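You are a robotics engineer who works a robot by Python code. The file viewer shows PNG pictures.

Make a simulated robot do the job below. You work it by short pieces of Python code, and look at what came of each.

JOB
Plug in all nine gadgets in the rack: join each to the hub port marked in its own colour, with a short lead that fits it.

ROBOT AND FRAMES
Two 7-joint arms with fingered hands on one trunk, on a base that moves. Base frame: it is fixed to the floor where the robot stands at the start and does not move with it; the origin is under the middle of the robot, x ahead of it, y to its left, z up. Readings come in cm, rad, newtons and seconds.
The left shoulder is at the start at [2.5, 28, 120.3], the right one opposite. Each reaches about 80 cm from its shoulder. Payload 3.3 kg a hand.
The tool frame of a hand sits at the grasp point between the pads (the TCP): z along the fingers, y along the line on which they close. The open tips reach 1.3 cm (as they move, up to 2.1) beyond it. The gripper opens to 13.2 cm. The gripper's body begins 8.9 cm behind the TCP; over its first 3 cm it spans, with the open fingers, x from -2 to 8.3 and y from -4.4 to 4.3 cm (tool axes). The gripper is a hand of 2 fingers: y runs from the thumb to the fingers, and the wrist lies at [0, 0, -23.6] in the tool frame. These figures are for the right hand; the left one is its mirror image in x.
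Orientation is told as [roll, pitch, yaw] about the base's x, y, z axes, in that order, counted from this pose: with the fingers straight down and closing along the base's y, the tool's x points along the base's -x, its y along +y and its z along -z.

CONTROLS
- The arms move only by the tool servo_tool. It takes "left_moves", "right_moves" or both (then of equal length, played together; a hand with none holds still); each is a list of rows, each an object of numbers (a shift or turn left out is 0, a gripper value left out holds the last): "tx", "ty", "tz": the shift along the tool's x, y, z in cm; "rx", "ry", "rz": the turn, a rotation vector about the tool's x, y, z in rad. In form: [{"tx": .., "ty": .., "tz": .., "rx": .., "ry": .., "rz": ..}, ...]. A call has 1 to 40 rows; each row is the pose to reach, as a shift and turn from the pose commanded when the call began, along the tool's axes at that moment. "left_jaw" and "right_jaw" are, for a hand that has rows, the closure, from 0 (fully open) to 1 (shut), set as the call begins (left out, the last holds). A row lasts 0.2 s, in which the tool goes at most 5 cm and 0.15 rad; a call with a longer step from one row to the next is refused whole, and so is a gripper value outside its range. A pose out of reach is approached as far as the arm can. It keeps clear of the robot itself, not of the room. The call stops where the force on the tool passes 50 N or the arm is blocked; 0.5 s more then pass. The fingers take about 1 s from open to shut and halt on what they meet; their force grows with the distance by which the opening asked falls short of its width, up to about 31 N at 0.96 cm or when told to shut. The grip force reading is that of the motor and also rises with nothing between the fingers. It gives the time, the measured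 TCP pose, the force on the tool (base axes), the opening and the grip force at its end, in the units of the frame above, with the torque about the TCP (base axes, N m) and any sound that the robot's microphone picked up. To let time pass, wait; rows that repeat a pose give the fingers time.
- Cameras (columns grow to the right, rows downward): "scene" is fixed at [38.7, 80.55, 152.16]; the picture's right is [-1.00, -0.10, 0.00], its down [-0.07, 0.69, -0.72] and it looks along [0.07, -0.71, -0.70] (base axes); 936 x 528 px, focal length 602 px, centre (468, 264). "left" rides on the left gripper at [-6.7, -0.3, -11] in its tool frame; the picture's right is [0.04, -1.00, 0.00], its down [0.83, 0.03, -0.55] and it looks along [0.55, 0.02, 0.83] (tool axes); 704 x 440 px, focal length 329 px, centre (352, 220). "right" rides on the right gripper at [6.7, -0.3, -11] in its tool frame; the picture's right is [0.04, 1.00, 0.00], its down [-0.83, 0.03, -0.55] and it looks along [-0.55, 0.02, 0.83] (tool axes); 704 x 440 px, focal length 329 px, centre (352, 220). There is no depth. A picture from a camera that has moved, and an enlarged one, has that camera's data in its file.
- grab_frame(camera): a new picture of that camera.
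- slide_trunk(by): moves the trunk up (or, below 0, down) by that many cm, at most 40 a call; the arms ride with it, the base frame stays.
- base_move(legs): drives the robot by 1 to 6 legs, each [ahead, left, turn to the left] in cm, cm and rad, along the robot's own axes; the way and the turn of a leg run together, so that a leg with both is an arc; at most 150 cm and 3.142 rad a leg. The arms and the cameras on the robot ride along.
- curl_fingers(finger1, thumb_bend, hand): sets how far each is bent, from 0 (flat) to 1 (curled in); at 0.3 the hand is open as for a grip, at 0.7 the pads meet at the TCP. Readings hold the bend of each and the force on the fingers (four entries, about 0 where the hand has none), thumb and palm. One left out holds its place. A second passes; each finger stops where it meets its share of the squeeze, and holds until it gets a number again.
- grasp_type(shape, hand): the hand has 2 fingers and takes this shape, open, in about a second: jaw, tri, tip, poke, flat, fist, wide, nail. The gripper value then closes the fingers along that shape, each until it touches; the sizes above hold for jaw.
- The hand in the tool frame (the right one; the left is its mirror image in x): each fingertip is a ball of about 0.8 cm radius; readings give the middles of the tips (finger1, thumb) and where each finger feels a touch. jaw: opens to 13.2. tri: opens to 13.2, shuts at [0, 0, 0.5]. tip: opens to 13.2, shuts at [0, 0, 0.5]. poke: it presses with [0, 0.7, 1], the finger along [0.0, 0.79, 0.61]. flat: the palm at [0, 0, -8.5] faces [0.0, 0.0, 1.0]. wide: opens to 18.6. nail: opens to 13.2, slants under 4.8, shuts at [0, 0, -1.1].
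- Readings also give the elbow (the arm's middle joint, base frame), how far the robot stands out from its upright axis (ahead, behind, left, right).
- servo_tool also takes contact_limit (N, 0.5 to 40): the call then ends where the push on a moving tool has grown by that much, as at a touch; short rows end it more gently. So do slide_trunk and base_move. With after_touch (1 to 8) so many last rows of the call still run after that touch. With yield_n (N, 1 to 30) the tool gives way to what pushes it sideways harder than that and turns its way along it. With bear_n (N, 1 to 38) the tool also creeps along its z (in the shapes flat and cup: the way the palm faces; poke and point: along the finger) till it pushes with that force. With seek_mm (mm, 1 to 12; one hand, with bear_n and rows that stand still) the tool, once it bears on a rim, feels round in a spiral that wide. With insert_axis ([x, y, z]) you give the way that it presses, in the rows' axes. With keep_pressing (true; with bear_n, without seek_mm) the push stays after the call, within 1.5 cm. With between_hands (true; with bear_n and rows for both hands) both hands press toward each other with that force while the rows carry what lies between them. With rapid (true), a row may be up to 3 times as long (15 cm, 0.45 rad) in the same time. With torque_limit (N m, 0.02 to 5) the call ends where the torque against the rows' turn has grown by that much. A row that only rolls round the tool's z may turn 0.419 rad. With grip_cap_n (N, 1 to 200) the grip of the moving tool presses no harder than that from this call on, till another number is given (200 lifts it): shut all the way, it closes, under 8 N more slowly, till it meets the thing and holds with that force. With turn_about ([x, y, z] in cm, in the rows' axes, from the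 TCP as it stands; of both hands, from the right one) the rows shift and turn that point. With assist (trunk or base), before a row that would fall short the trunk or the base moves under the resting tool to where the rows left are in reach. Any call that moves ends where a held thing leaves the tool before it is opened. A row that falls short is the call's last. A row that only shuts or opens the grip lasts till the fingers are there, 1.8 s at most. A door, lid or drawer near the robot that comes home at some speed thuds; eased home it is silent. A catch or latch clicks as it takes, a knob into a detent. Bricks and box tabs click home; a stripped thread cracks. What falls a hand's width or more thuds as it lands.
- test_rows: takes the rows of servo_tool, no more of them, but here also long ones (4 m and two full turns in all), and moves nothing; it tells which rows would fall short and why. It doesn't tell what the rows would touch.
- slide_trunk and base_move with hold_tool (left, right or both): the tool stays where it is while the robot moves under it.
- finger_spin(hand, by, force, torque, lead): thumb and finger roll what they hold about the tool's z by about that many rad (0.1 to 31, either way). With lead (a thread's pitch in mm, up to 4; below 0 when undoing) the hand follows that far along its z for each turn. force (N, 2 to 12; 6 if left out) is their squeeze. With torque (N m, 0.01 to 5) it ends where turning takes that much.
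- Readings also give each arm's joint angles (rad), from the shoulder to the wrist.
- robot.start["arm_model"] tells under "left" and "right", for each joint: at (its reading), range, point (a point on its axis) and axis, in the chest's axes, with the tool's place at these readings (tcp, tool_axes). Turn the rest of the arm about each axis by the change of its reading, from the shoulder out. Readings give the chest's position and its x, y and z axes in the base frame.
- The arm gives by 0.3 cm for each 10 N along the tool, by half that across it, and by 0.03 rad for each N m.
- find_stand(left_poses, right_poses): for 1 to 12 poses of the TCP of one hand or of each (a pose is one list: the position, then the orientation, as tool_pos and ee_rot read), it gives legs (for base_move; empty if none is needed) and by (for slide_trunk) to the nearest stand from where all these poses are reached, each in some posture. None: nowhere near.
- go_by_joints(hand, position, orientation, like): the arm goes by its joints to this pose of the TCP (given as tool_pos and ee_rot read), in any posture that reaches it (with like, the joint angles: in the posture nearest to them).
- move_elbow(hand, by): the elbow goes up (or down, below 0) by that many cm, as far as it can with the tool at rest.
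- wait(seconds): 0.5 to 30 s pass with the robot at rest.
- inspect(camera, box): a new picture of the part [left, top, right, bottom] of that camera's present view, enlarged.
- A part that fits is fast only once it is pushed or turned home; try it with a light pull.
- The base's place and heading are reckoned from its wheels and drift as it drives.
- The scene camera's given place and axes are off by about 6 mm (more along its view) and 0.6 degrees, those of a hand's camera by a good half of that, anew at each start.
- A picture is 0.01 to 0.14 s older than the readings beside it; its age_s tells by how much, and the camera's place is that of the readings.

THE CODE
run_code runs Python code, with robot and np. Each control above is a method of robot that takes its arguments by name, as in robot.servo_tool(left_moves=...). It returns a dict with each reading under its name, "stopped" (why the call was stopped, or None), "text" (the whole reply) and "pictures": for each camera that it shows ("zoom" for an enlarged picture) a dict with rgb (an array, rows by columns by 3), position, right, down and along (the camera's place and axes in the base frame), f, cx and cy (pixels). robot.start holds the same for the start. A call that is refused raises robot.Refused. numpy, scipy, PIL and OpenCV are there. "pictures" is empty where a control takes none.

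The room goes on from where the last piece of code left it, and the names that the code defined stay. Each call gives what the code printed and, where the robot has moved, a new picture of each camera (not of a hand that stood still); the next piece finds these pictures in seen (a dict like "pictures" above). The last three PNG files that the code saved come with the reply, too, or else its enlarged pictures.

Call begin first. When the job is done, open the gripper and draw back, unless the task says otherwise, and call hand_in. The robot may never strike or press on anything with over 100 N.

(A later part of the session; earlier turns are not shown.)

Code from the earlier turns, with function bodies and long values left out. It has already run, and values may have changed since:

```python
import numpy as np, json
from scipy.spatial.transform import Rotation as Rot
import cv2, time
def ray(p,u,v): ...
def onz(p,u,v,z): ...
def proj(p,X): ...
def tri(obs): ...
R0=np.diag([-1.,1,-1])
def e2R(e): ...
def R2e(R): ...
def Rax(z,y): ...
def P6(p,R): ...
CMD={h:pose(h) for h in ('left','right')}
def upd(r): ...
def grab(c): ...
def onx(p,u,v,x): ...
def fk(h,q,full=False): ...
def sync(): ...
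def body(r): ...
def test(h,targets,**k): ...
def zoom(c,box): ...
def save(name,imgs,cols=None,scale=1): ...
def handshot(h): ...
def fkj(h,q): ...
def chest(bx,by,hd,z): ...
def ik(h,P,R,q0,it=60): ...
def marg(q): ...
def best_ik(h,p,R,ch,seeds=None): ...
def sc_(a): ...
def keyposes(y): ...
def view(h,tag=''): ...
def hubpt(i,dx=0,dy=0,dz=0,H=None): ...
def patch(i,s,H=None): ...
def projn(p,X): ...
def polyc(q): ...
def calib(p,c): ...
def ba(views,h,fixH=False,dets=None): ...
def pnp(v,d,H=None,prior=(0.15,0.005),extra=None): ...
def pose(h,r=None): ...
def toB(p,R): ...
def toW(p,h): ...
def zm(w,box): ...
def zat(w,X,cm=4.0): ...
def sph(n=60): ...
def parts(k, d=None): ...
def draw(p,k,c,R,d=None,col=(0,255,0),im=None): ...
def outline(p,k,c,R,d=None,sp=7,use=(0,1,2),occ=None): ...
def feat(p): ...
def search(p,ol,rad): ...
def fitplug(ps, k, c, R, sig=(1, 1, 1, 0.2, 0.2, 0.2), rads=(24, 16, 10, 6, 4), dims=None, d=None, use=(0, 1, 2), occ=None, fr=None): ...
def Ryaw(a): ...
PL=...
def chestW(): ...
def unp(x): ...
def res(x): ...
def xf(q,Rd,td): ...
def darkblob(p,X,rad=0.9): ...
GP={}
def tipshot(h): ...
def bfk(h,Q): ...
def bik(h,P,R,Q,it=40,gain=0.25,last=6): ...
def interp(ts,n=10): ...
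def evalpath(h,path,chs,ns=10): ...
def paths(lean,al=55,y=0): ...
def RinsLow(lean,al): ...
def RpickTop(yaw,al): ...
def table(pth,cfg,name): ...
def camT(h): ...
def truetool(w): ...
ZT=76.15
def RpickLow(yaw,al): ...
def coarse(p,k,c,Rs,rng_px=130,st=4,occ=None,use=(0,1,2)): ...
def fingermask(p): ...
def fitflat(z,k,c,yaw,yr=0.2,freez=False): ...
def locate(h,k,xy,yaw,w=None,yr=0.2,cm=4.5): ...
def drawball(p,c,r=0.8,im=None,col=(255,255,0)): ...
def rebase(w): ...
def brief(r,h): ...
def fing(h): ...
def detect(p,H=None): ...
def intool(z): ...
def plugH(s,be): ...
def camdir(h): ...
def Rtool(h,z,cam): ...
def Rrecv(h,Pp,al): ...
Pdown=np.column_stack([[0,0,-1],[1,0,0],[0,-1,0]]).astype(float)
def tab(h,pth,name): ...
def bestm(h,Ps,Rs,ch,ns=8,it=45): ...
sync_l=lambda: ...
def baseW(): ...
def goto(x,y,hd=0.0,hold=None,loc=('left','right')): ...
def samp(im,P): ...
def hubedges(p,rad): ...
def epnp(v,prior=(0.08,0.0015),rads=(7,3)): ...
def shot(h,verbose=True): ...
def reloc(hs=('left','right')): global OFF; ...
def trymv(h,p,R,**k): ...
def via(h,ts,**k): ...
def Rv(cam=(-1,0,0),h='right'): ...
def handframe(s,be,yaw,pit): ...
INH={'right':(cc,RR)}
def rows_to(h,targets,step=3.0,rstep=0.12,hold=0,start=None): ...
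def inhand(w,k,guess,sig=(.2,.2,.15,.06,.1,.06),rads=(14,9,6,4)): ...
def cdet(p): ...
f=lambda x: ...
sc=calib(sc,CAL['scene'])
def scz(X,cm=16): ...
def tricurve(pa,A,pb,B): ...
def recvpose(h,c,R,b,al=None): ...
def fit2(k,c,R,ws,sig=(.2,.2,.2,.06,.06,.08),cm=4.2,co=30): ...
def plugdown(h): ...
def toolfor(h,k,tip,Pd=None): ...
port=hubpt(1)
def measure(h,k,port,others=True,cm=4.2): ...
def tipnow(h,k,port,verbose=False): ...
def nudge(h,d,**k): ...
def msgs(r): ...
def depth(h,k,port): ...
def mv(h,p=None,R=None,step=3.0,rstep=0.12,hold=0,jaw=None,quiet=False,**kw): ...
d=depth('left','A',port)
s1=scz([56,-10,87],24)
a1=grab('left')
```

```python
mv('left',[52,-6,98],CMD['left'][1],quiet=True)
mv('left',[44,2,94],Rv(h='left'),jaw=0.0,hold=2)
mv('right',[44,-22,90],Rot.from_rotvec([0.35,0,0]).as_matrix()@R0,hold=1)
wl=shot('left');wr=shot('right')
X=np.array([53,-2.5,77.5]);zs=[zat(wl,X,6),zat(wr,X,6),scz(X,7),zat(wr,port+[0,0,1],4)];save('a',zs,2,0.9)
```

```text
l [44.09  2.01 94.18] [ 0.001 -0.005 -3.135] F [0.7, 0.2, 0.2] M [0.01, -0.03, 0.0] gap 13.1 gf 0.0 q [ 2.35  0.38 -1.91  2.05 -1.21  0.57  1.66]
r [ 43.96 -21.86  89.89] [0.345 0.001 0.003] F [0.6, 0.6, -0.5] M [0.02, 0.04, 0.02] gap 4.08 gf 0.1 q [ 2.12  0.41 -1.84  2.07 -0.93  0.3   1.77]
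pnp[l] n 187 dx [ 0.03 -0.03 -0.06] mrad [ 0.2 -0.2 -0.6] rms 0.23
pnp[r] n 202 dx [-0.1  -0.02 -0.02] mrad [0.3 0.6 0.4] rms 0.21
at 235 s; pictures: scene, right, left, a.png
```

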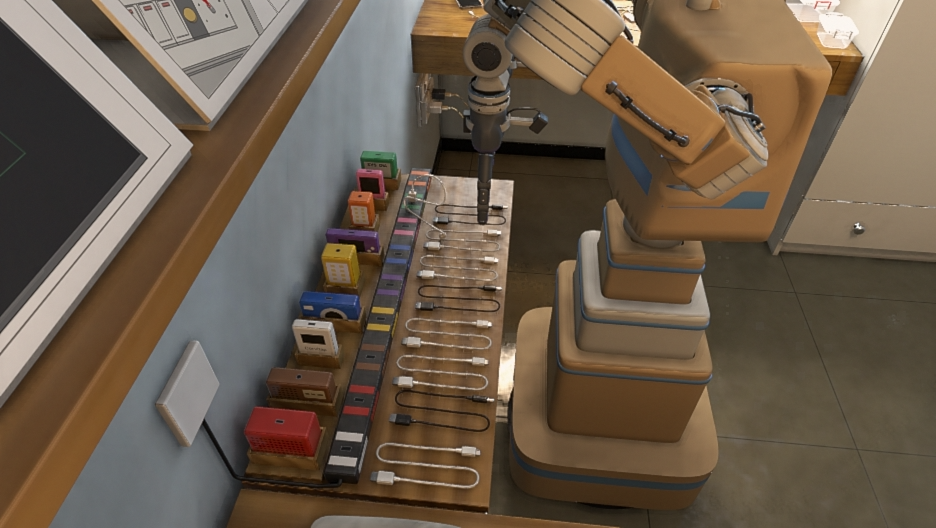

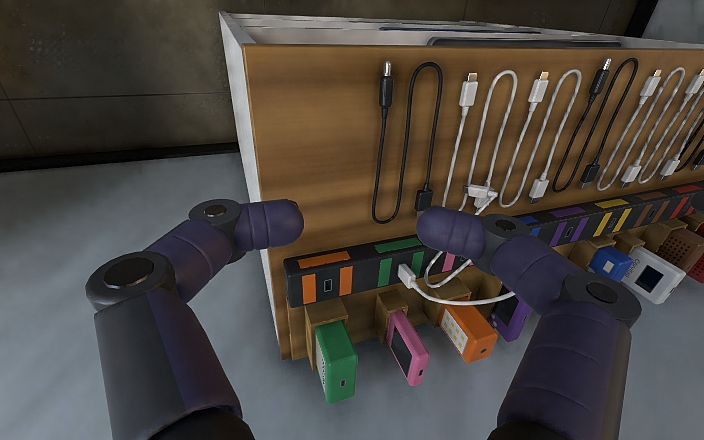

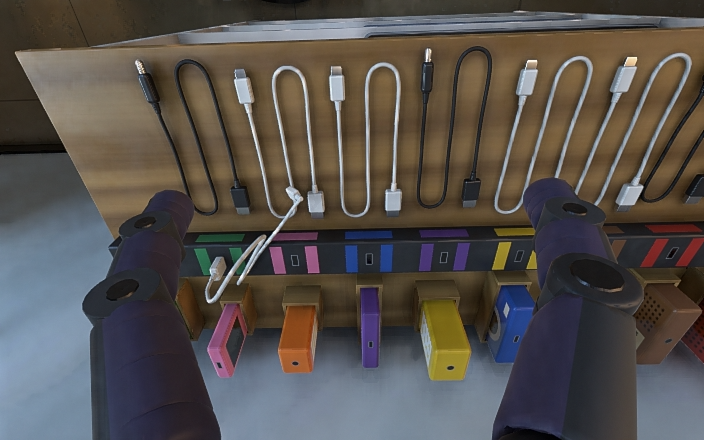

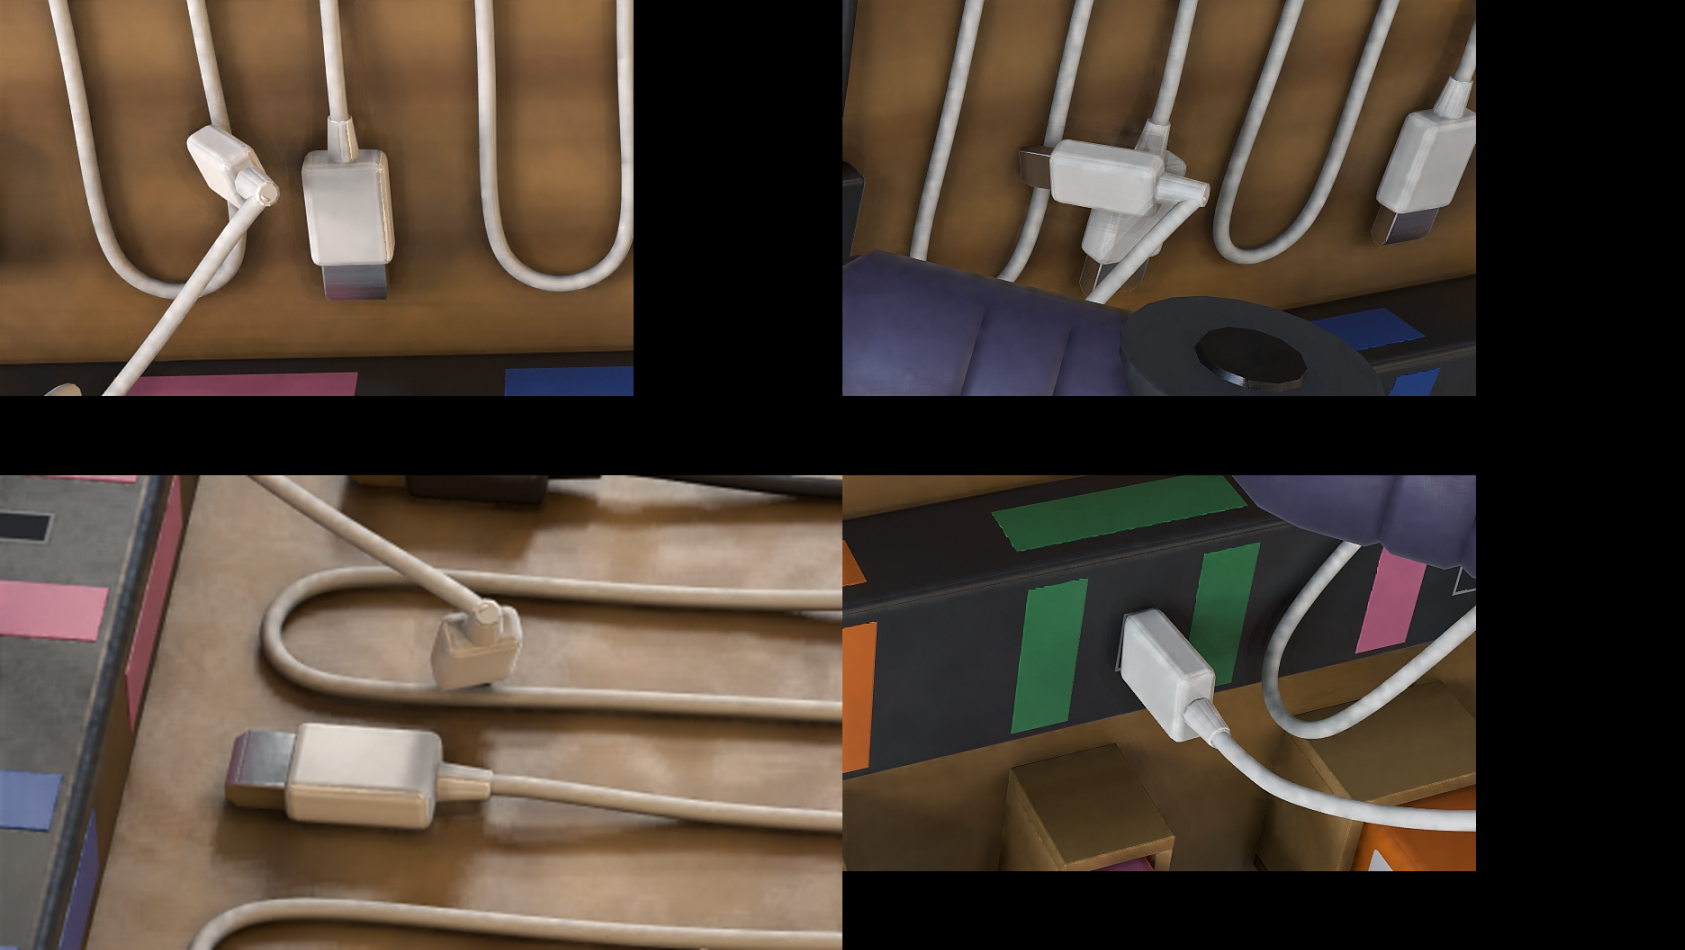

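```python
PL['C']=dict(L=2.0,W=1.24,T=0.65,l=0.66,w=0.84,t=0.26)
def seated(k,port,ws,cm=4):
    c=port+[0,0,PL[k]['L']/2];zz=[zat(w,c,cm) if 'hand' in w else scz(c,5) for w in ws]
    cc,RR,_,q=fitplug(zz,k,c,Pdown,sig=(.3,.05,.05,.03,.03,.03),rads=(14,9,6,4),use=(0,2),occ=[fingermask(z) for z in zz])
    print('seated gap',round(cc[2]-c[2],3),'xy',(cc-c)[:2].round(2),'axis',RR[:,0].round(2),'q',round(q,2));return [draw(z,k,cc,RR) for z in zz]
ims=seated('A',port,[wl,wr,sc])
k=1/0.9
rear=tri([(zs[0],266*k,193*k),(zs[1],(1205-843)*k,193*k),(zs[2],487*k,(612-475)*k)]);print(rear)
def fitfree(zz,k,rear,dirs,rolls,oc=None):
    oc=oc or [fingermask(z) for z in zz];best=[]
    G=[]
    for z in zz:
        F=cv2.GaussianBlur(feat(z),(0,0),3.0);G.append((cv2.Sobel(F,cv2.CV_32F,1,0)/8,cv2.Sobel(F,cv2.CV_32F,0,1)/8))
    for d in dirs:
        d=np.array(d,float)/np.linalg.norm(d);a=np.cross(d,[0.3,0.2,1] if abs(d[2])<.9 else [1,0,0]);a/=np.linalg.norm(a)
        for ro in rolls:
            w=Rot.from_rotvec(d*ro).apply(a);R=np.column_stack([d,w,np.cross(d,w)]);c=rear+d*(PL[k]['L']/2+0.75);s=0
            for z,(gx,gy) in zip(zz,G):
                ol=outline(z,k,c,R,sp=12,use=(0,1))
                if not ol:continue
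                uv=np.array([o[4] for o in ol]).astype(int);n=np.array([o[5] for o in ol])
                s+=np.clip(np.linalg.norm(gx[uv[:,1],uv[:,0]]*n[:,:1]+gy[uv[:,1],uv[:,0]]*n[:,1:],axis=1),0,0.04).mean()
            best.append((s,c,R))
    best.sort(key=lambda x:-x[0]);out=[]
    for s,c,R in best[:3]:
        cc,RR,_,q=fitplug(zz,k,c,R,sig=(.3,.3,.3,.3,.2,.2),rads=(14,9,6,4),occ=oc);out.append((q,cc,RR))
    q,cc,RR=max(out,key=lambda x:x[0]);print('free',cc,'p',RR[:,0],'w',RR[:,1],'t',RR[:,2],'q',round(q,2));return cc,RR,[draw(z,k,cc,RR) for z in zz]
o,d=ray(zs[1],(1020-843)*k,165*k);tp=onz(zs[1],(1020-843)*k,165*k,76.3);print(tp,np.linalg.norm(tp-rear[0]))
cC,RC,im2=fitfree(zs[:3],'C',rear[0],[tp-rear[0]],np.arange(0,np.pi,0.2))
save('a',ims+im2,3,0.7)
```

```text
seated gap 0.054 xy [-0.09  0.06] axis [ 0.07 -0.03 -1.  ] q 0.99
(array([52.019, -3.085, 79.029]), [0.014, 0.037, 0.038])
[52.556 -4.973 76.3  ] 3.3619606837369234
free [52.354 -3.961 77.544] p [ 0.168 -0.512 -0.842] w [-0.947 -0.321  0.006] t [-0.274  0.797 -0.539] q 0.97
at 235 s; pictures: a.png
```

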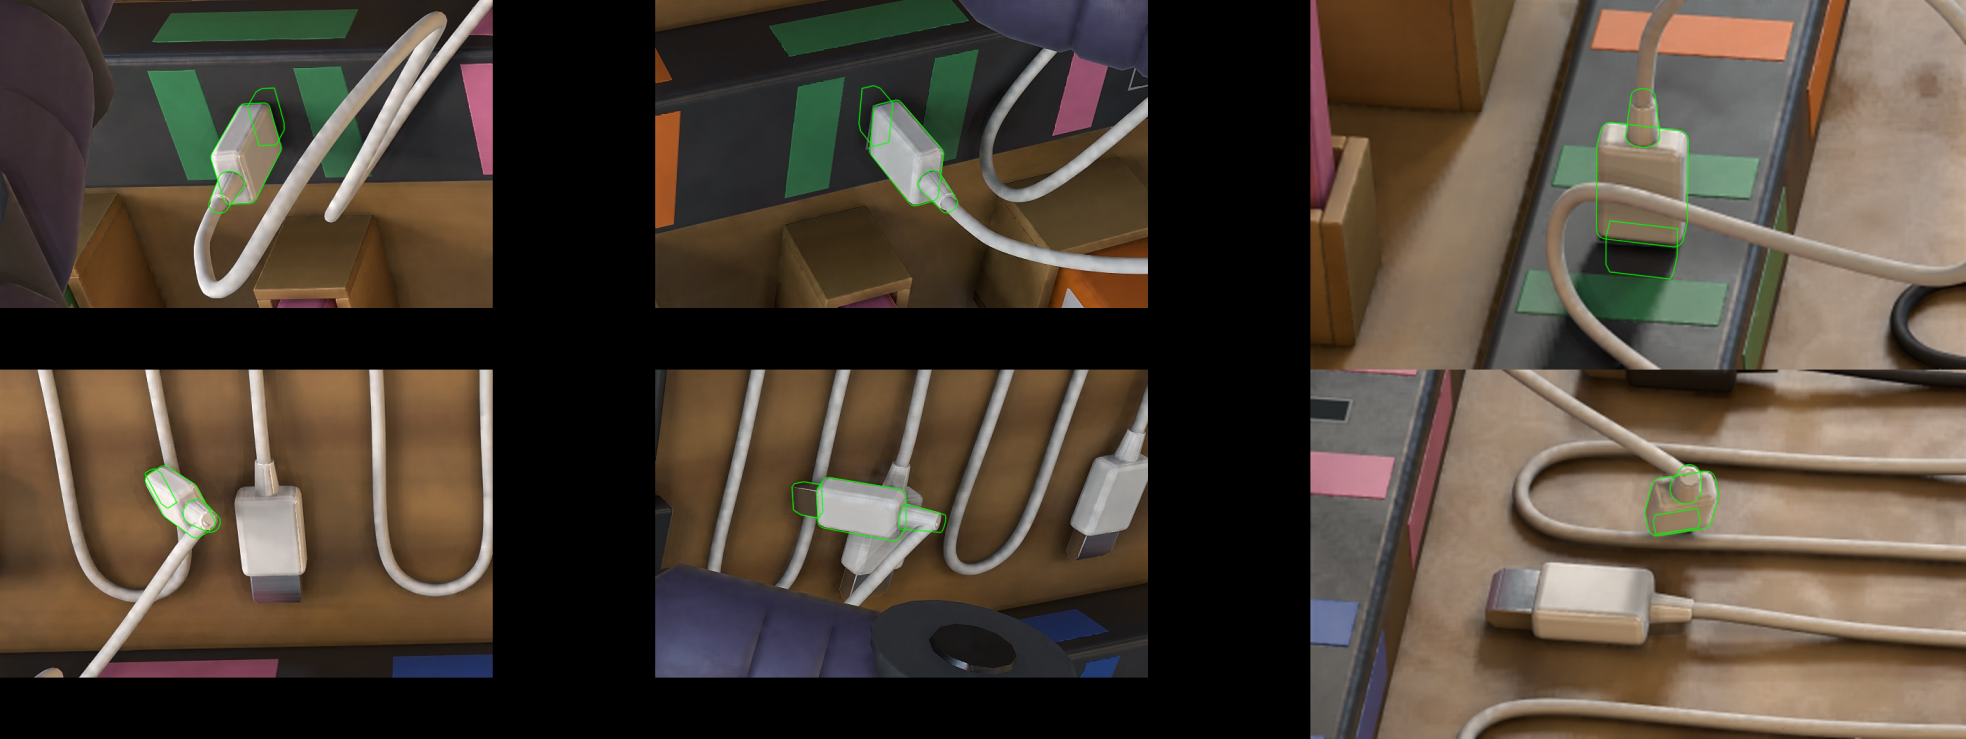

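```python
def jawfor(gap): return float(1-gap/13.3)
tipC=cC+RC[:,0]*(1.0+0.66);print(tipC)
wv=np.array([0.947,0.321,0]);Pu=np.column_stack([[0,0,-1],wv,np.cross([0,0,-1],wv)])
cU=np.array([tipC[0]-0.05,tipC[1]+0.15,ZT+1.66])
pr_,Rr=recvpose('left',cU,Pu,-0.38)
via('left',[(pr_-9*Rr[:,2],Rr),(pr_-3.5*Rr[:,2],Rr)],jaw=jawfor(4.0),hold=2,step=2)
wl=shot('left');rebase(wl);wr=shot('right')
save('a',[draw(zat(wl,cC,6),'C',cC,RC),draw(zat(wr,cC,6),'C',cC,RC)])
```

```text
[52.633 -4.811 76.145]
l [50.81 -5.31 81.8 ] [-0.003  0.484 -2.816] F [0.1, 0.0, -0.1] M [-0.02, -0.01, 0.01] gap 3.88 gf 0.0 q [ 2.11 -0.2  -2.15  1.93 -1.15 -0.1   2.39]
pnp[l] n 137 dx [ 0.01 -0.06  0.01] mrad [0.6 0.6 2. ] rms 0.21
rebase [ 0.003 -0.13   0.012] [ 0.001  0.006 -0.003]
pnp[r] n 73 dx [-0.01 -0.06  0.01] mrad [ 0.5 -0.2  0.1] rms 0.13
at 238 s; pictures: scene, left, a.png
```

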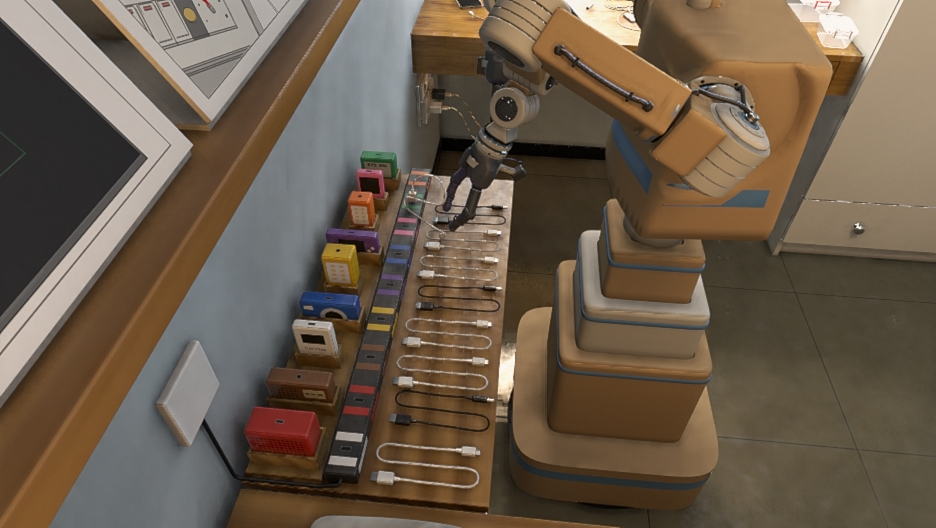

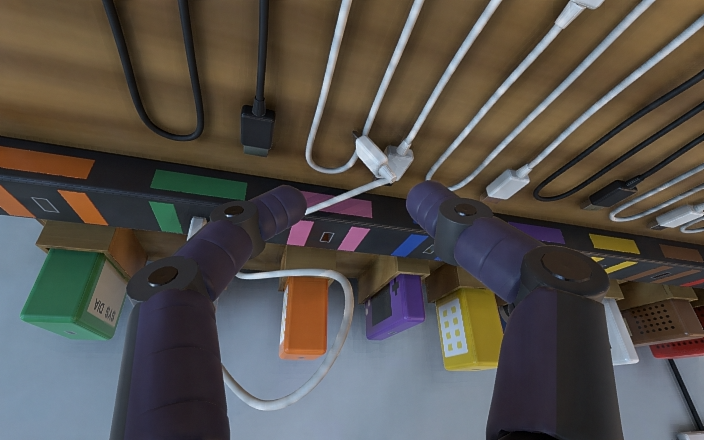

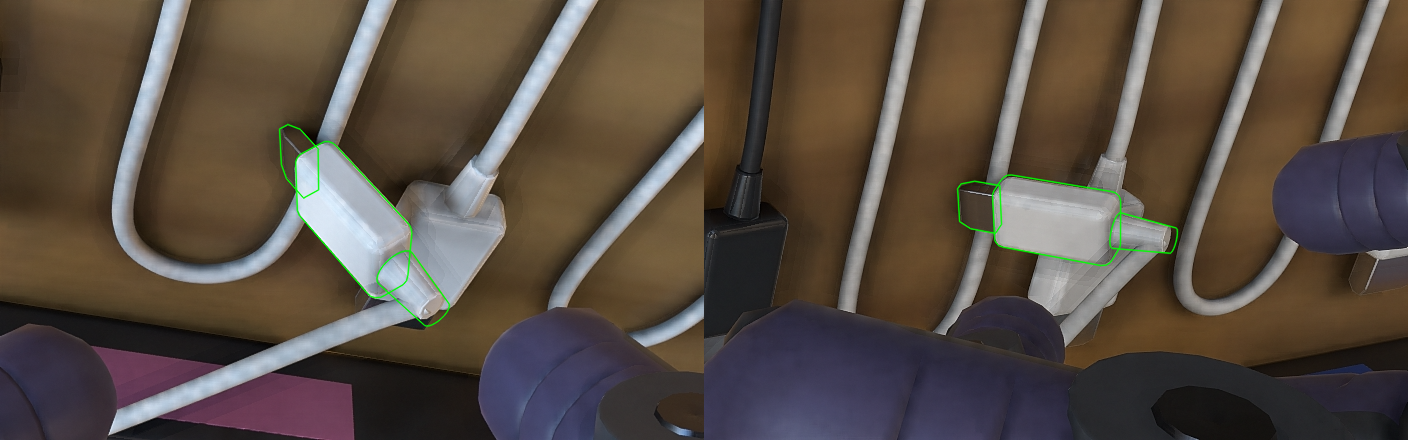

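```python
r=mv('left',pr_,Rr,step=0.6,hold=1,contact_limit=2.5);fing('left')
wl=shot('left');ims=[zat(wl,cU,5)]
for g in (2.6,1.6):
    r=mv('left',jaw=jawfor(g),hold=3,quiet=True);fing('left');ims.append(zat(wl,cU,5))
ims.append(zat(wr,cU,5))
save('a',ims,2,0.8)
```

```text
l [52.39 -4.56 78.6 ] [ 0.007  0.489 -2.801] F [-0.6, -0.1, -0.2] M [-0.02, 0.0, 0.02] gap 3.88 gf 0.1 q [ 2.   -0.17 -2.18  1.86 -1.17 -0.2   2.32]
  tips [[0.03, 2.78, 0.51], [0.0, -2.81, 0.53]] ff [0.0, 0.0, 0.0, 0.0, 0.1, 0.0] touch None bend [0.58, 0.58]
pnp[l] n 134 dx [-0.05 -0.06 -0.04] mrad [0.8 0.  0.6] rms 0.25
  tips [[0.07, 2.06, 0.53], [-0.03, -2.15, 0.44]] ff [0.1, 0.1, 0.0, 0.0, 0.0, 0.0] touch None bend [0.62, 0.63]
  tips [[0.06, 1.57, 0.5], [-0.02, -1.74, 0.53]] ff [0.0, 0.0, 0.1, 0.1, 0.0, 0.0] touch None bend [0.65, 0.66]
at 243 s; pictures: scene, left, a.png
```

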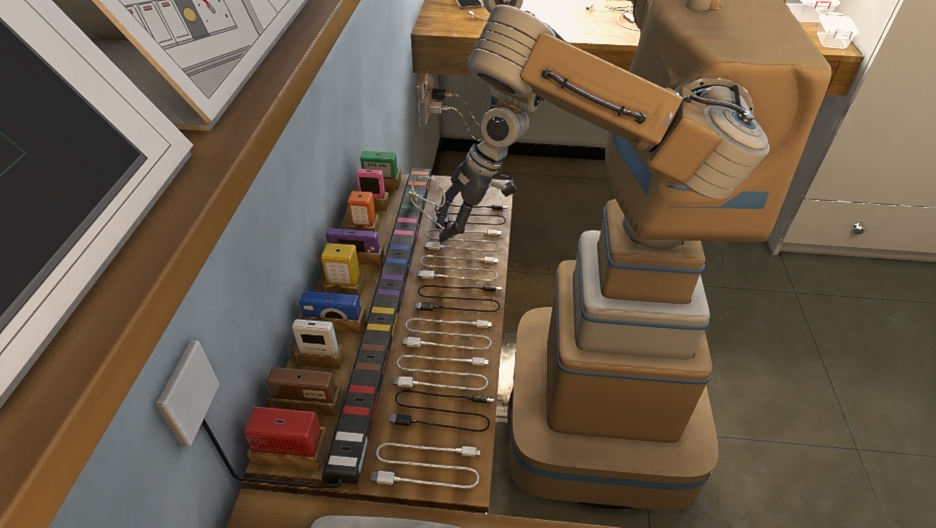

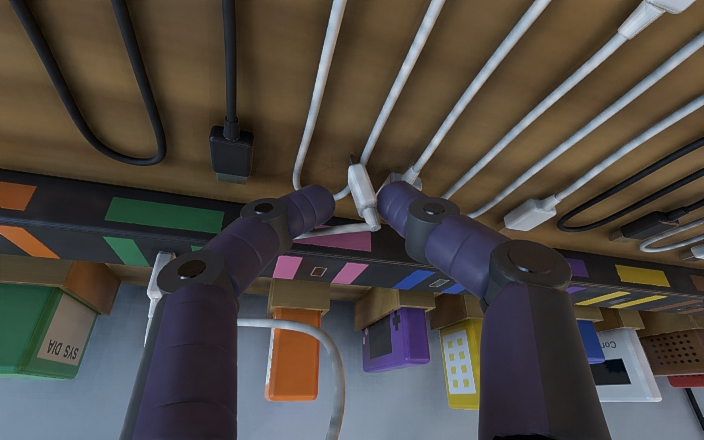

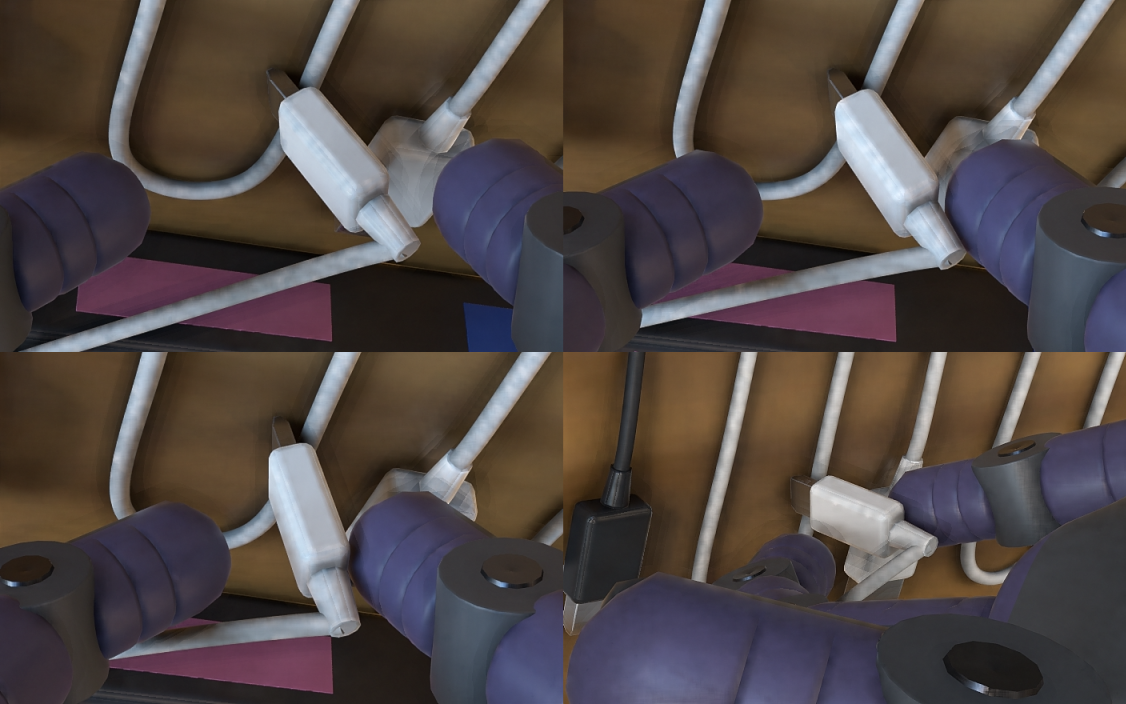

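```python
wl=shot('left');rebase(wl);wr=shot('right');zz=[zat(wl,cU,4.5),zat(wr,cU,4.5)]
rear=tri([(ims[2],345/.8,(628-352)/.8),(ims[3],(930-563)/.8,(546-352)/.8)]);print(rear)
cC,RC,im2=fitfree(zz,'C',rear[0],[tipC-rear[0]],np.arange(0,np.pi,0.2))
if RC[0,1]<0:RC=RC@np.diag([1,-1,-1])
pt,Rt=CMD['left'];print('pinch in plug',RC.T@(pt+0.5*Rt[:,2]-cC),'closing',RC.T@Rt[:,1]);save('a',im2)
```

```text
pnp[l] n 144 dx [-0.06 -0.07 -0.04] mrad [0.3 0.2 0.5] rms 0.24
rebase [-0.009  0.046  0.058] [-0.006 -0.001  0.007]
pnp[r] n 72 dx [-0.01 -0.07  0.01] mrad [ 0.5 -0.1  0. ] rms 0.15
(array([52.218, -3.918, 79.459]), [0.018, 0.018])
free [52.386 -4.369 77.739] p [ 0.098 -0.248 -0.964] w [-0.971 -0.237 -0.037] t [-0.219  0.939 -0.264] q 0.99
pinch in plug [-0.411  0.143  0.407] closing [0.26  0.094 0.961]
at 243 s; pictures: a.png
```

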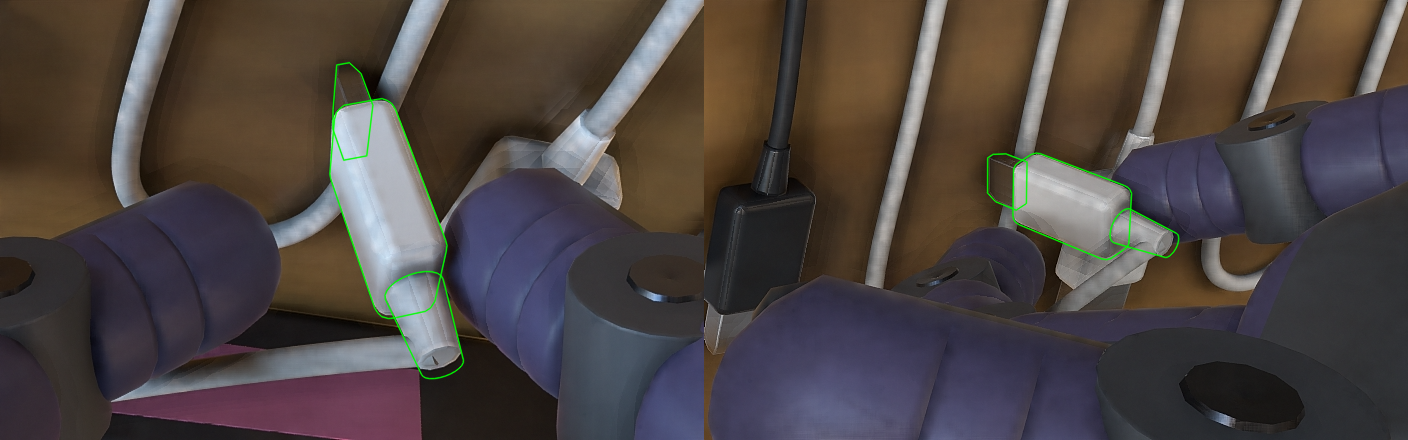

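```python
nudge('left',-0.12*RC[:,1]+[0,-0.08,-0.03])
r=mv('left',jaw=1.0,hold=8,grip_cap_n=4);fing('left')
r=mv('left',hold=3,jaw=1.0,grip_cap_n=200);fing('left')
pt,Rt=CMD['left'];INH['left']=(Rt.T@(cU-pr_),Rt.T@Pu)
r=mv('left',CMD['left'][0]+[-0.5,0,3.0],step=0.8,hold=1);fing('left')
def measure(h,k,port=None,others=True,cm=4.2,sig=(.1,.1,.1,.03,.03,.05),co=12,extra=None):
    w=shot(h);ws=[w]+([shot('left' if h=='right' else 'right')] if others else [])
    pt,Rt=truetool(w);ct,Rp=INH[h];c=pt+Rt@ct;R=Rt@Rp
    cc,RR,ims=fit2(k,c,R,ws,sig=sig,co=co,cm=cm)
    CMD[h]=(pt,Rt);INH[h]=(Rt.T@(cc-pt),Rt.T@RR)
    tip=cc+RR[:,0]*(PL[k]['L']/2+PL[k]['l'])
    print('pinch in plug',(RR.T@(pt+0.4*Rt[:,2]-cc)).round(2),'closing',(RR.T@Rt[:,1]).round(3),'alpha',np.degrees(np.arccos(RR[:,0]@Rt[:,2])).round(1))
    if port is not None: print('tip-port',(tip-port).round(3),'axis',RR[:,0].round(3),'w',RR[:,1].round(3))
    return tip,ims
tip,ims=measure('left','C',sig=(.2,.2,.2,.15,.15,.15),co=30);save('a',ims)
```

```text
l [52.27 -4.79 78.51] [ 0.009  0.489 -2.801] F [0.2, -0.1, 0.2] M [0.02, 0.02, 0.01] gap 0.02 gf 3.8 q [ 2.   -0.17 -2.18  1.86 -1.17 -0.2   2.33]
  tips [[-0.04, 1.17, 0.72], [0.01, -0.81, 0.61]] ff [6.2, 0.1, 0.1, 0.0, 6.1, 0.1] touch [[-0.04, 0.59, 0.77], [-0.04, -0.04, 0.62]] bend [0.67, 0.7]
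l [52.27 -4.79 78.49] [ 0.009  0.489 -2.801] F [-0.7, -0.2, -0.2] M [-0.01, 0.01, 0.0] gap 0.02 gf 30.8 q [ 2.   -0.17 -2.18  1.86 -1.17 -0.2   2.33]
  tips [[-0.01, 1.11, 0.52], [0.01, -0.57, 0.45]] ff [30.7, 0.1, 0.0, 0.0, 30.5, 0.0] touch [[0.08, 0.58, 0.56], [-0.03, -0.05, 0.56]] bend [0.68, 0.7]
l [51.82 -4.72 81.68] [ 0.009  0.489 -2.802] F [0.9, 0.4, 0.2] M [-0.03, 0.02, 0.02] gap 0.02 gf 30.4 q [ 2.07 -0.14 -2.11  1.92 -1.21 -0.14  2.35]
  tips [[0.04, 0.92, 0.57], [-0.08, -0.36, 0.46]] ff [31.6, 0.0, 0.0, 0.0, 31.7, 0.0] touch [[-0.01, 0.52, 0.49], [0.02, -0.2, 0.43]] bend [0.69, 0.7]
pnp[l] n 113 dx [-0.07 -0.04 -0.04] mrad [ 0.6 -1.3 -0.6] rms 0.18
pnp[r] n 70 dx [-0.01 -0.07  0.01] mrad [ 0.5 -0.2 -0. ] rms 0.15
fit2 d [-0.054 -0.297  0.132] rot [-0.148  0.087  0.097] q 0.96
pinch in plug [-0.38  0.31 -0.12] closing [-0.1   -0.136  0.986] alpha 23.4
at 249 s; pictures: scene, left, a.png
```

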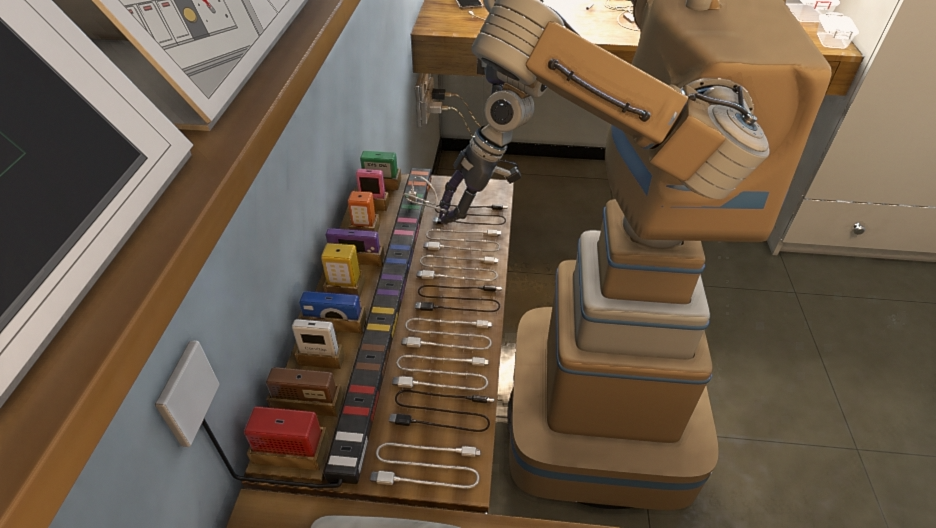

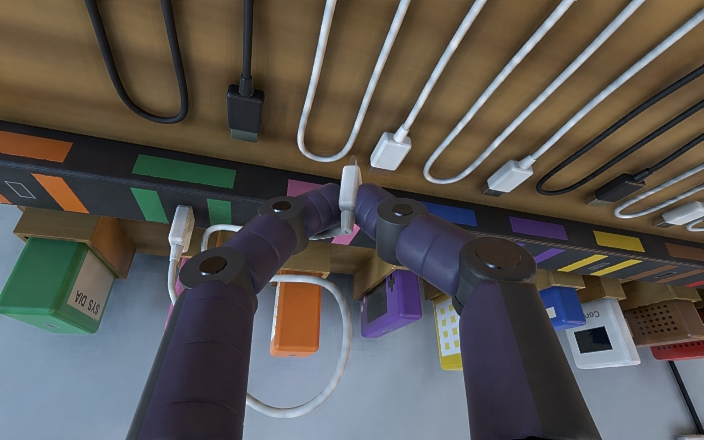

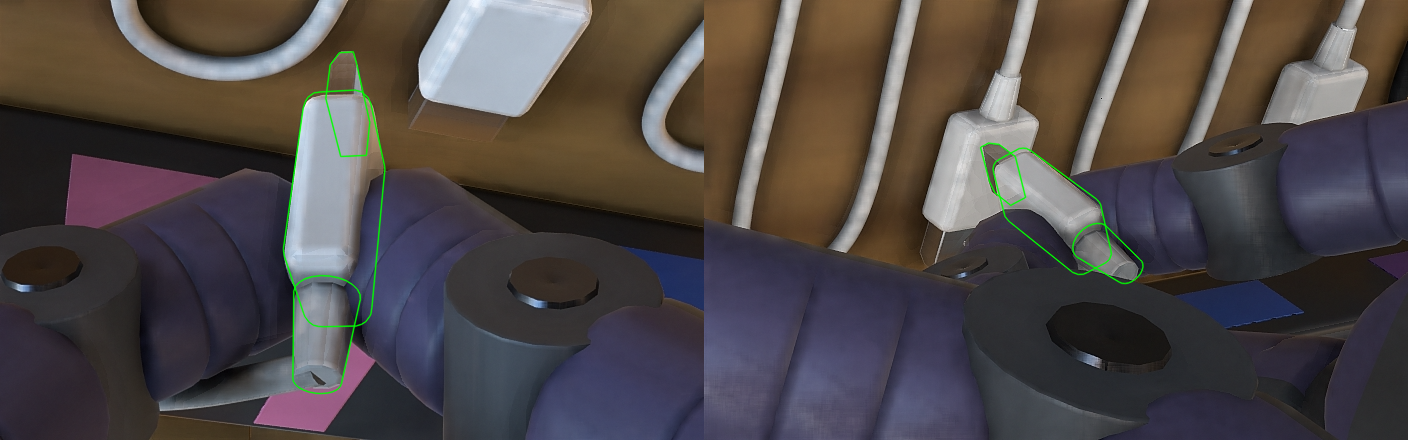

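```python
r=mv('left',hold=4,jaw=1.0,grip_cap_n=10);fing('left')
tip,ims=measure('left','C',sig=(.2,.2,.2,.15,.15,.15),co=30)
upd(robot.wait(seconds=3));fing('left')
tip,ims2=measure('left','C',sig=(.2,.2,.2,.15,.15,.15),co=12);save('a',ims2)
```

```text
l [51.84 -4.7  81.66] [ 0.009  0.489 -2.801] F [0.5, 0.2, 0.5] M [-0.01, 0.0, 0.02] gap 0.02 gf 10.3 q [ 2.07 -0.14 -2.11  1.92 -1.21 -0.14  2.35]
  tips [[0.06, 0.94, 0.6], [0.08, -0.61, 0.53]] ff [12.4, 0.1, 0.0, 0.0, 12.3, 0.0] touch [[0.02, 0.48, 0.55], [0.02, -0.24, 0.48]] bend [0.69, 0.7]
pnp[l] n 115 dx [-0.06 -0.04 -0.04] mrad [ 0.7 -1.4 -0.3] rms 0.18
pnp[r] n 72 dx [-0.01 -0.07  0.01] mrad [ 0.5 -0.1  0. ] rms 0.15
fit2 d [ 0.076  0.042 -0.031] rot [ 0.007 -0.011 -0.011] q 0.99
pinch in plug [-0.46  0.26 -0.09] closing [-0.088 -0.131  0.987] alpha 23.8
  tips [[0.06, 0.94, 0.6], [0.08, -0.62, 0.55]] ff [11.4, 0.1, 0.0, 0.0, 11.4, 0.0] touch [[0.03, 0.53, 0.58], [0.1, -0.23, 0.61]] bend [0.69, 0.7]
pnp[l] n 116 dx [-0.07 -0.03 -0.03] mrad [ 0.8 -1.1 -0.4] rms 0.19
pnp[r] n 73 dx [-0.01 -0.07  0.02] mrad [ 0.5 -0.2 -0. ] rms 0.13
fit2 d [ 0.012  0.01  -0.002] rot [ 0.009 -0.004 -0.005] q 0.97
pinch in plug [-0.47  0.25 -0.09] closing [-0.083 -0.123  0.989] alpha 24.0
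at 253 s; pictures: scene, a.png
```

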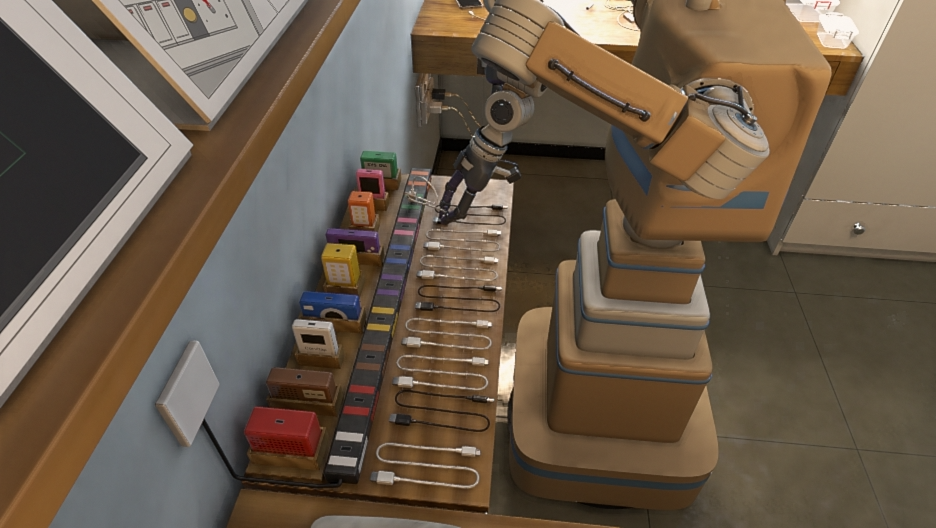

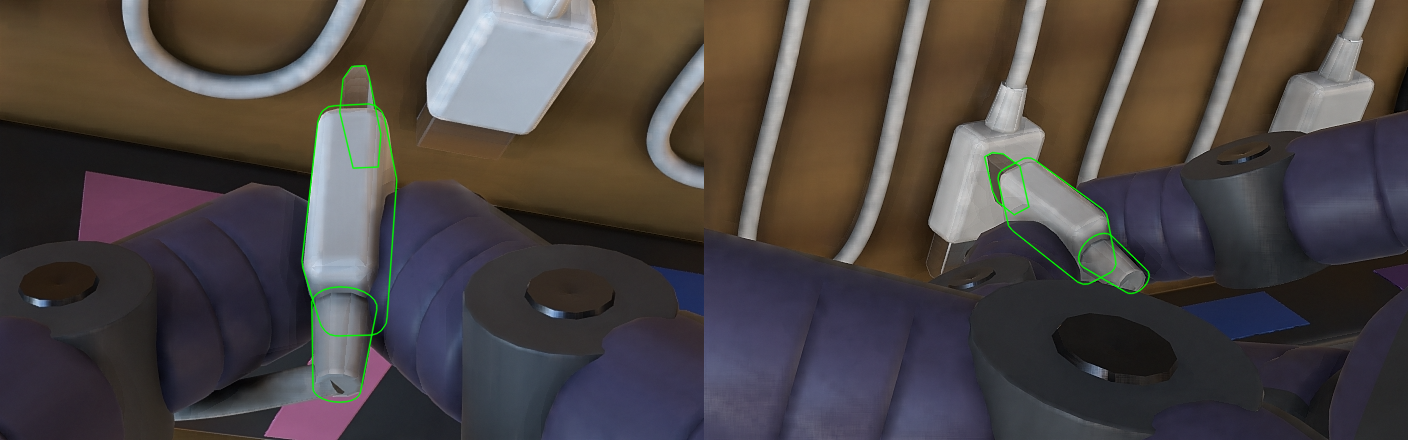

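```python
mv('left',CMD['left'][0]+[-2,-3,8],step=1.5,quiet=True)
mv('right',[46,-27,94],R0,quiet=True)
r=goto(10.5,-25,0,hold='left')
port=GP['green'].copy();port[0]=67.485
p1,R1=toolfor('left','C',[51,-18,89]);p2,R2=toolfor('left','C',[60,-21,89])
via('left',[(p1,R1),(p2,R2)],step=1.5,contact_limit=4);fing('left')
```

```text
base [ 10.655 -24.532  -0.004]
reloc n 321 d [-0.07  -0.253 -0.003] rms 0.25 base [ 10.585 -24.775  -0.007]
l [ 60.05 -20.86  91.57] [0.091 0.404 3.053] F [0.4, -1.2, 0.5] M [-0.02, 0.02, 0.01] gap 0.02 gf 10.5 q [ 2.19  0.02 -2.03  1.55 -1.    0.17  1.48]
  tips [[0.06, 0.94, 0.6], [0.08, -0.62, 0.55]] ff [11.2, 0.1, 0.0, 0.0, 11.2, 0.1] touch [[0.0, 0.47, 0.59], [0.02, -0.24, 0.52]] bend [0.69, 0.7]
at 268 s; pictures: scene, right, left
```

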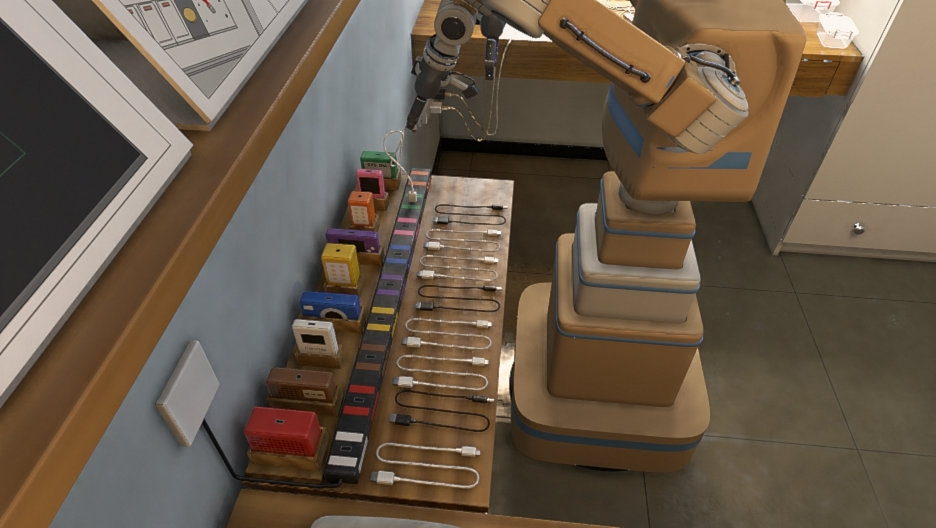

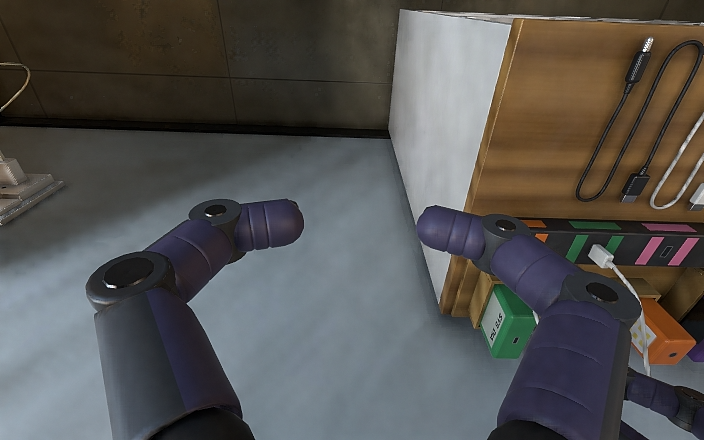

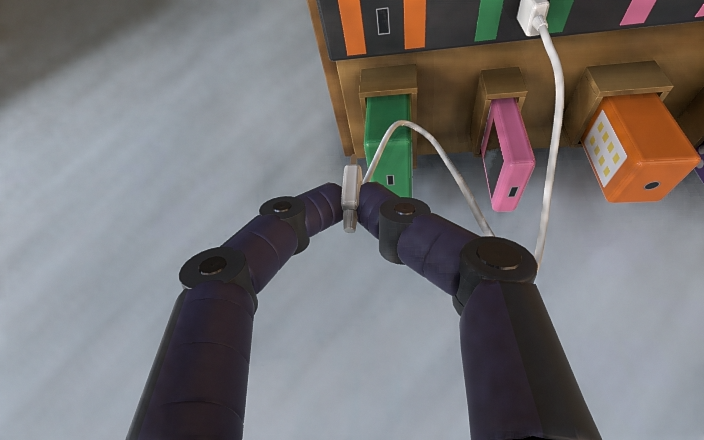

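```python
def lookpose(h,target,campos):
    d=np.array(target,float)-campos;d/=np.linalg.norm(d);hz=np.array([d[0],d[1],0]);hz/=np.linalg.norm(hz)
    el=np.arcsin(d[2])-np.radians(33);z=hz*np.cos(el)+np.array([0,0,np.sin(el)]);R=Rtool(h,z,-hz*np.abs(np.sin(el))-np.array([0,0,np.cos(el)]))
    return np.array(campos,float)-R@camT(h)['position'],R
pv,Rv_=lookpose('right',port+[-3,0,0],np.array([54,-45,98.]))
via('right',[(pv,Rv_)],jaw=0.2,hold=1)
p2,R2=toolfor('left','C',port+[0,0,2.5]);via('left',[(p2,R2)],step=1.0,contact_limit=3,hold=1);fing('left')
tip,ims=measure('left','C',port);save('a',ims+[scz(port+[-2,2,2],14)],3,0.75)
```

```text
r [ 58.09 -33.84  91.49] [-0.001 -0.519  1.171] F [-0.9, 0.2, -0.2] M [-0.01, -0.02, 0.0] gap 10.3 gf 0.1 q [ 2.15  0.42 -2.09  1.7  -0.66  0.34  0.27]
l [ 67.67 -19.98  88.98] [0.09  0.412 3.055] F [-0.5, -0.9, -0.1] M [0.0, -0.03, -0.01] gap 0.02 gf 10.2 q [ 2.06 -0.08 -2.18  1.14 -0.89  0.29  1.24]
  tips [[0.06, 0.94, 0.6], [0.08, -0.62, 0.55]] ff [11.1, 0.0, 0.0, 0.0, 11.1, 0.0] touch [[-0.01, 0.48, 0.56], [-0.02, -0.25, 0.49]] bend [0.69, 0.7]
pnp[l] n 0 dx [0. 0. 0.] mrad [0. 0. 0.] rms 0
pnp[r] n 121 dx [0.01 0.06 0.13] mrad [ 0.1  0.5 -0.5] rms 0.19
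fit2 d [-0.026 -0.042 -0.024] rot [-0.003 -0.005  0.002] q 0.97
pinch in plug [-0.44  0.29 -0.06] closing [-0.078 -0.126  0.989] alpha 23.8
tip-port [0.143 0.029 2.67 ] axis [ 0.005 -0.003 -1.   ] w [1.    0.004 0.005]
at 278 s; pictures: scene, right, left
```

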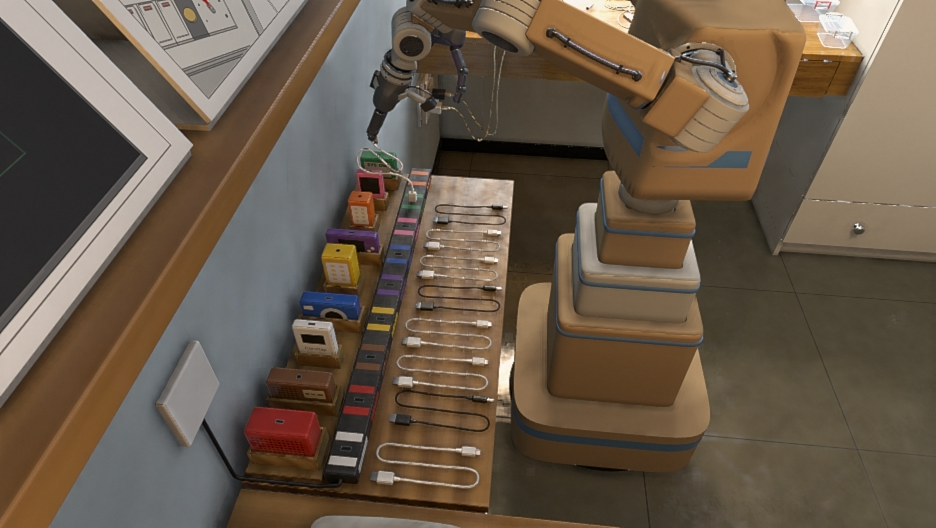

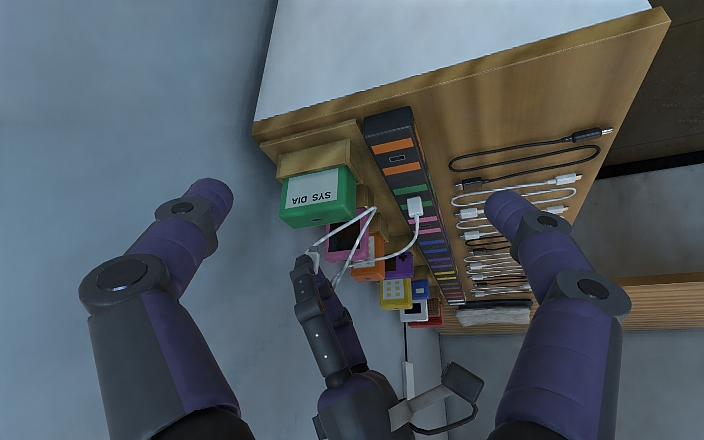

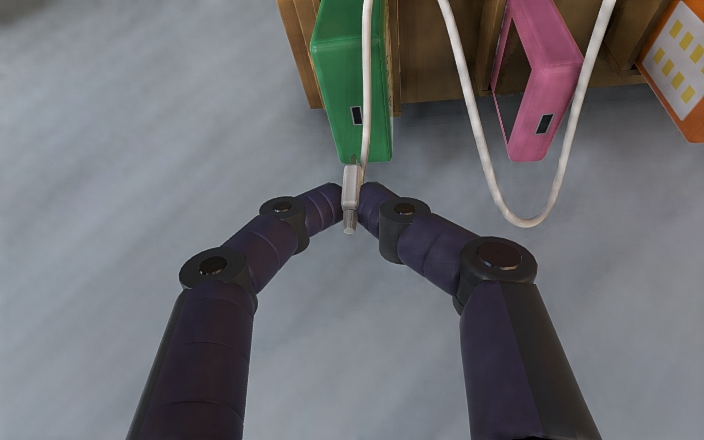

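```python
_save0=save
def save(name,imgs,cols=None,scale=1):
    cols=cols or len(imgs);W=max((i['rgb'] if isinstance(i,dict) else i).shape[1] for i in imgs)
    _save0(name,imgs,cols,min(scale,1900/(W*cols)))
wl=shot('left');wr=shot('right');zl=zat(wl,port+[0,0,2.2],7);zr=zat(wr,port+[-1,0,2.5],9);zs_=scz(port+[-2,2,2],12)
save('a',[zl,zr,zs_],2,0.9)
```

```text
pnp[l] n 0 dx [0. 0. 0.] mrad [0. 0. 0.] rms 0
pnp[r] n 123 dx [0.01 0.06 0.14] mrad [ 0.1  0.5 -0.5] rms 0.21
at 278 s; pictures: a.png
```

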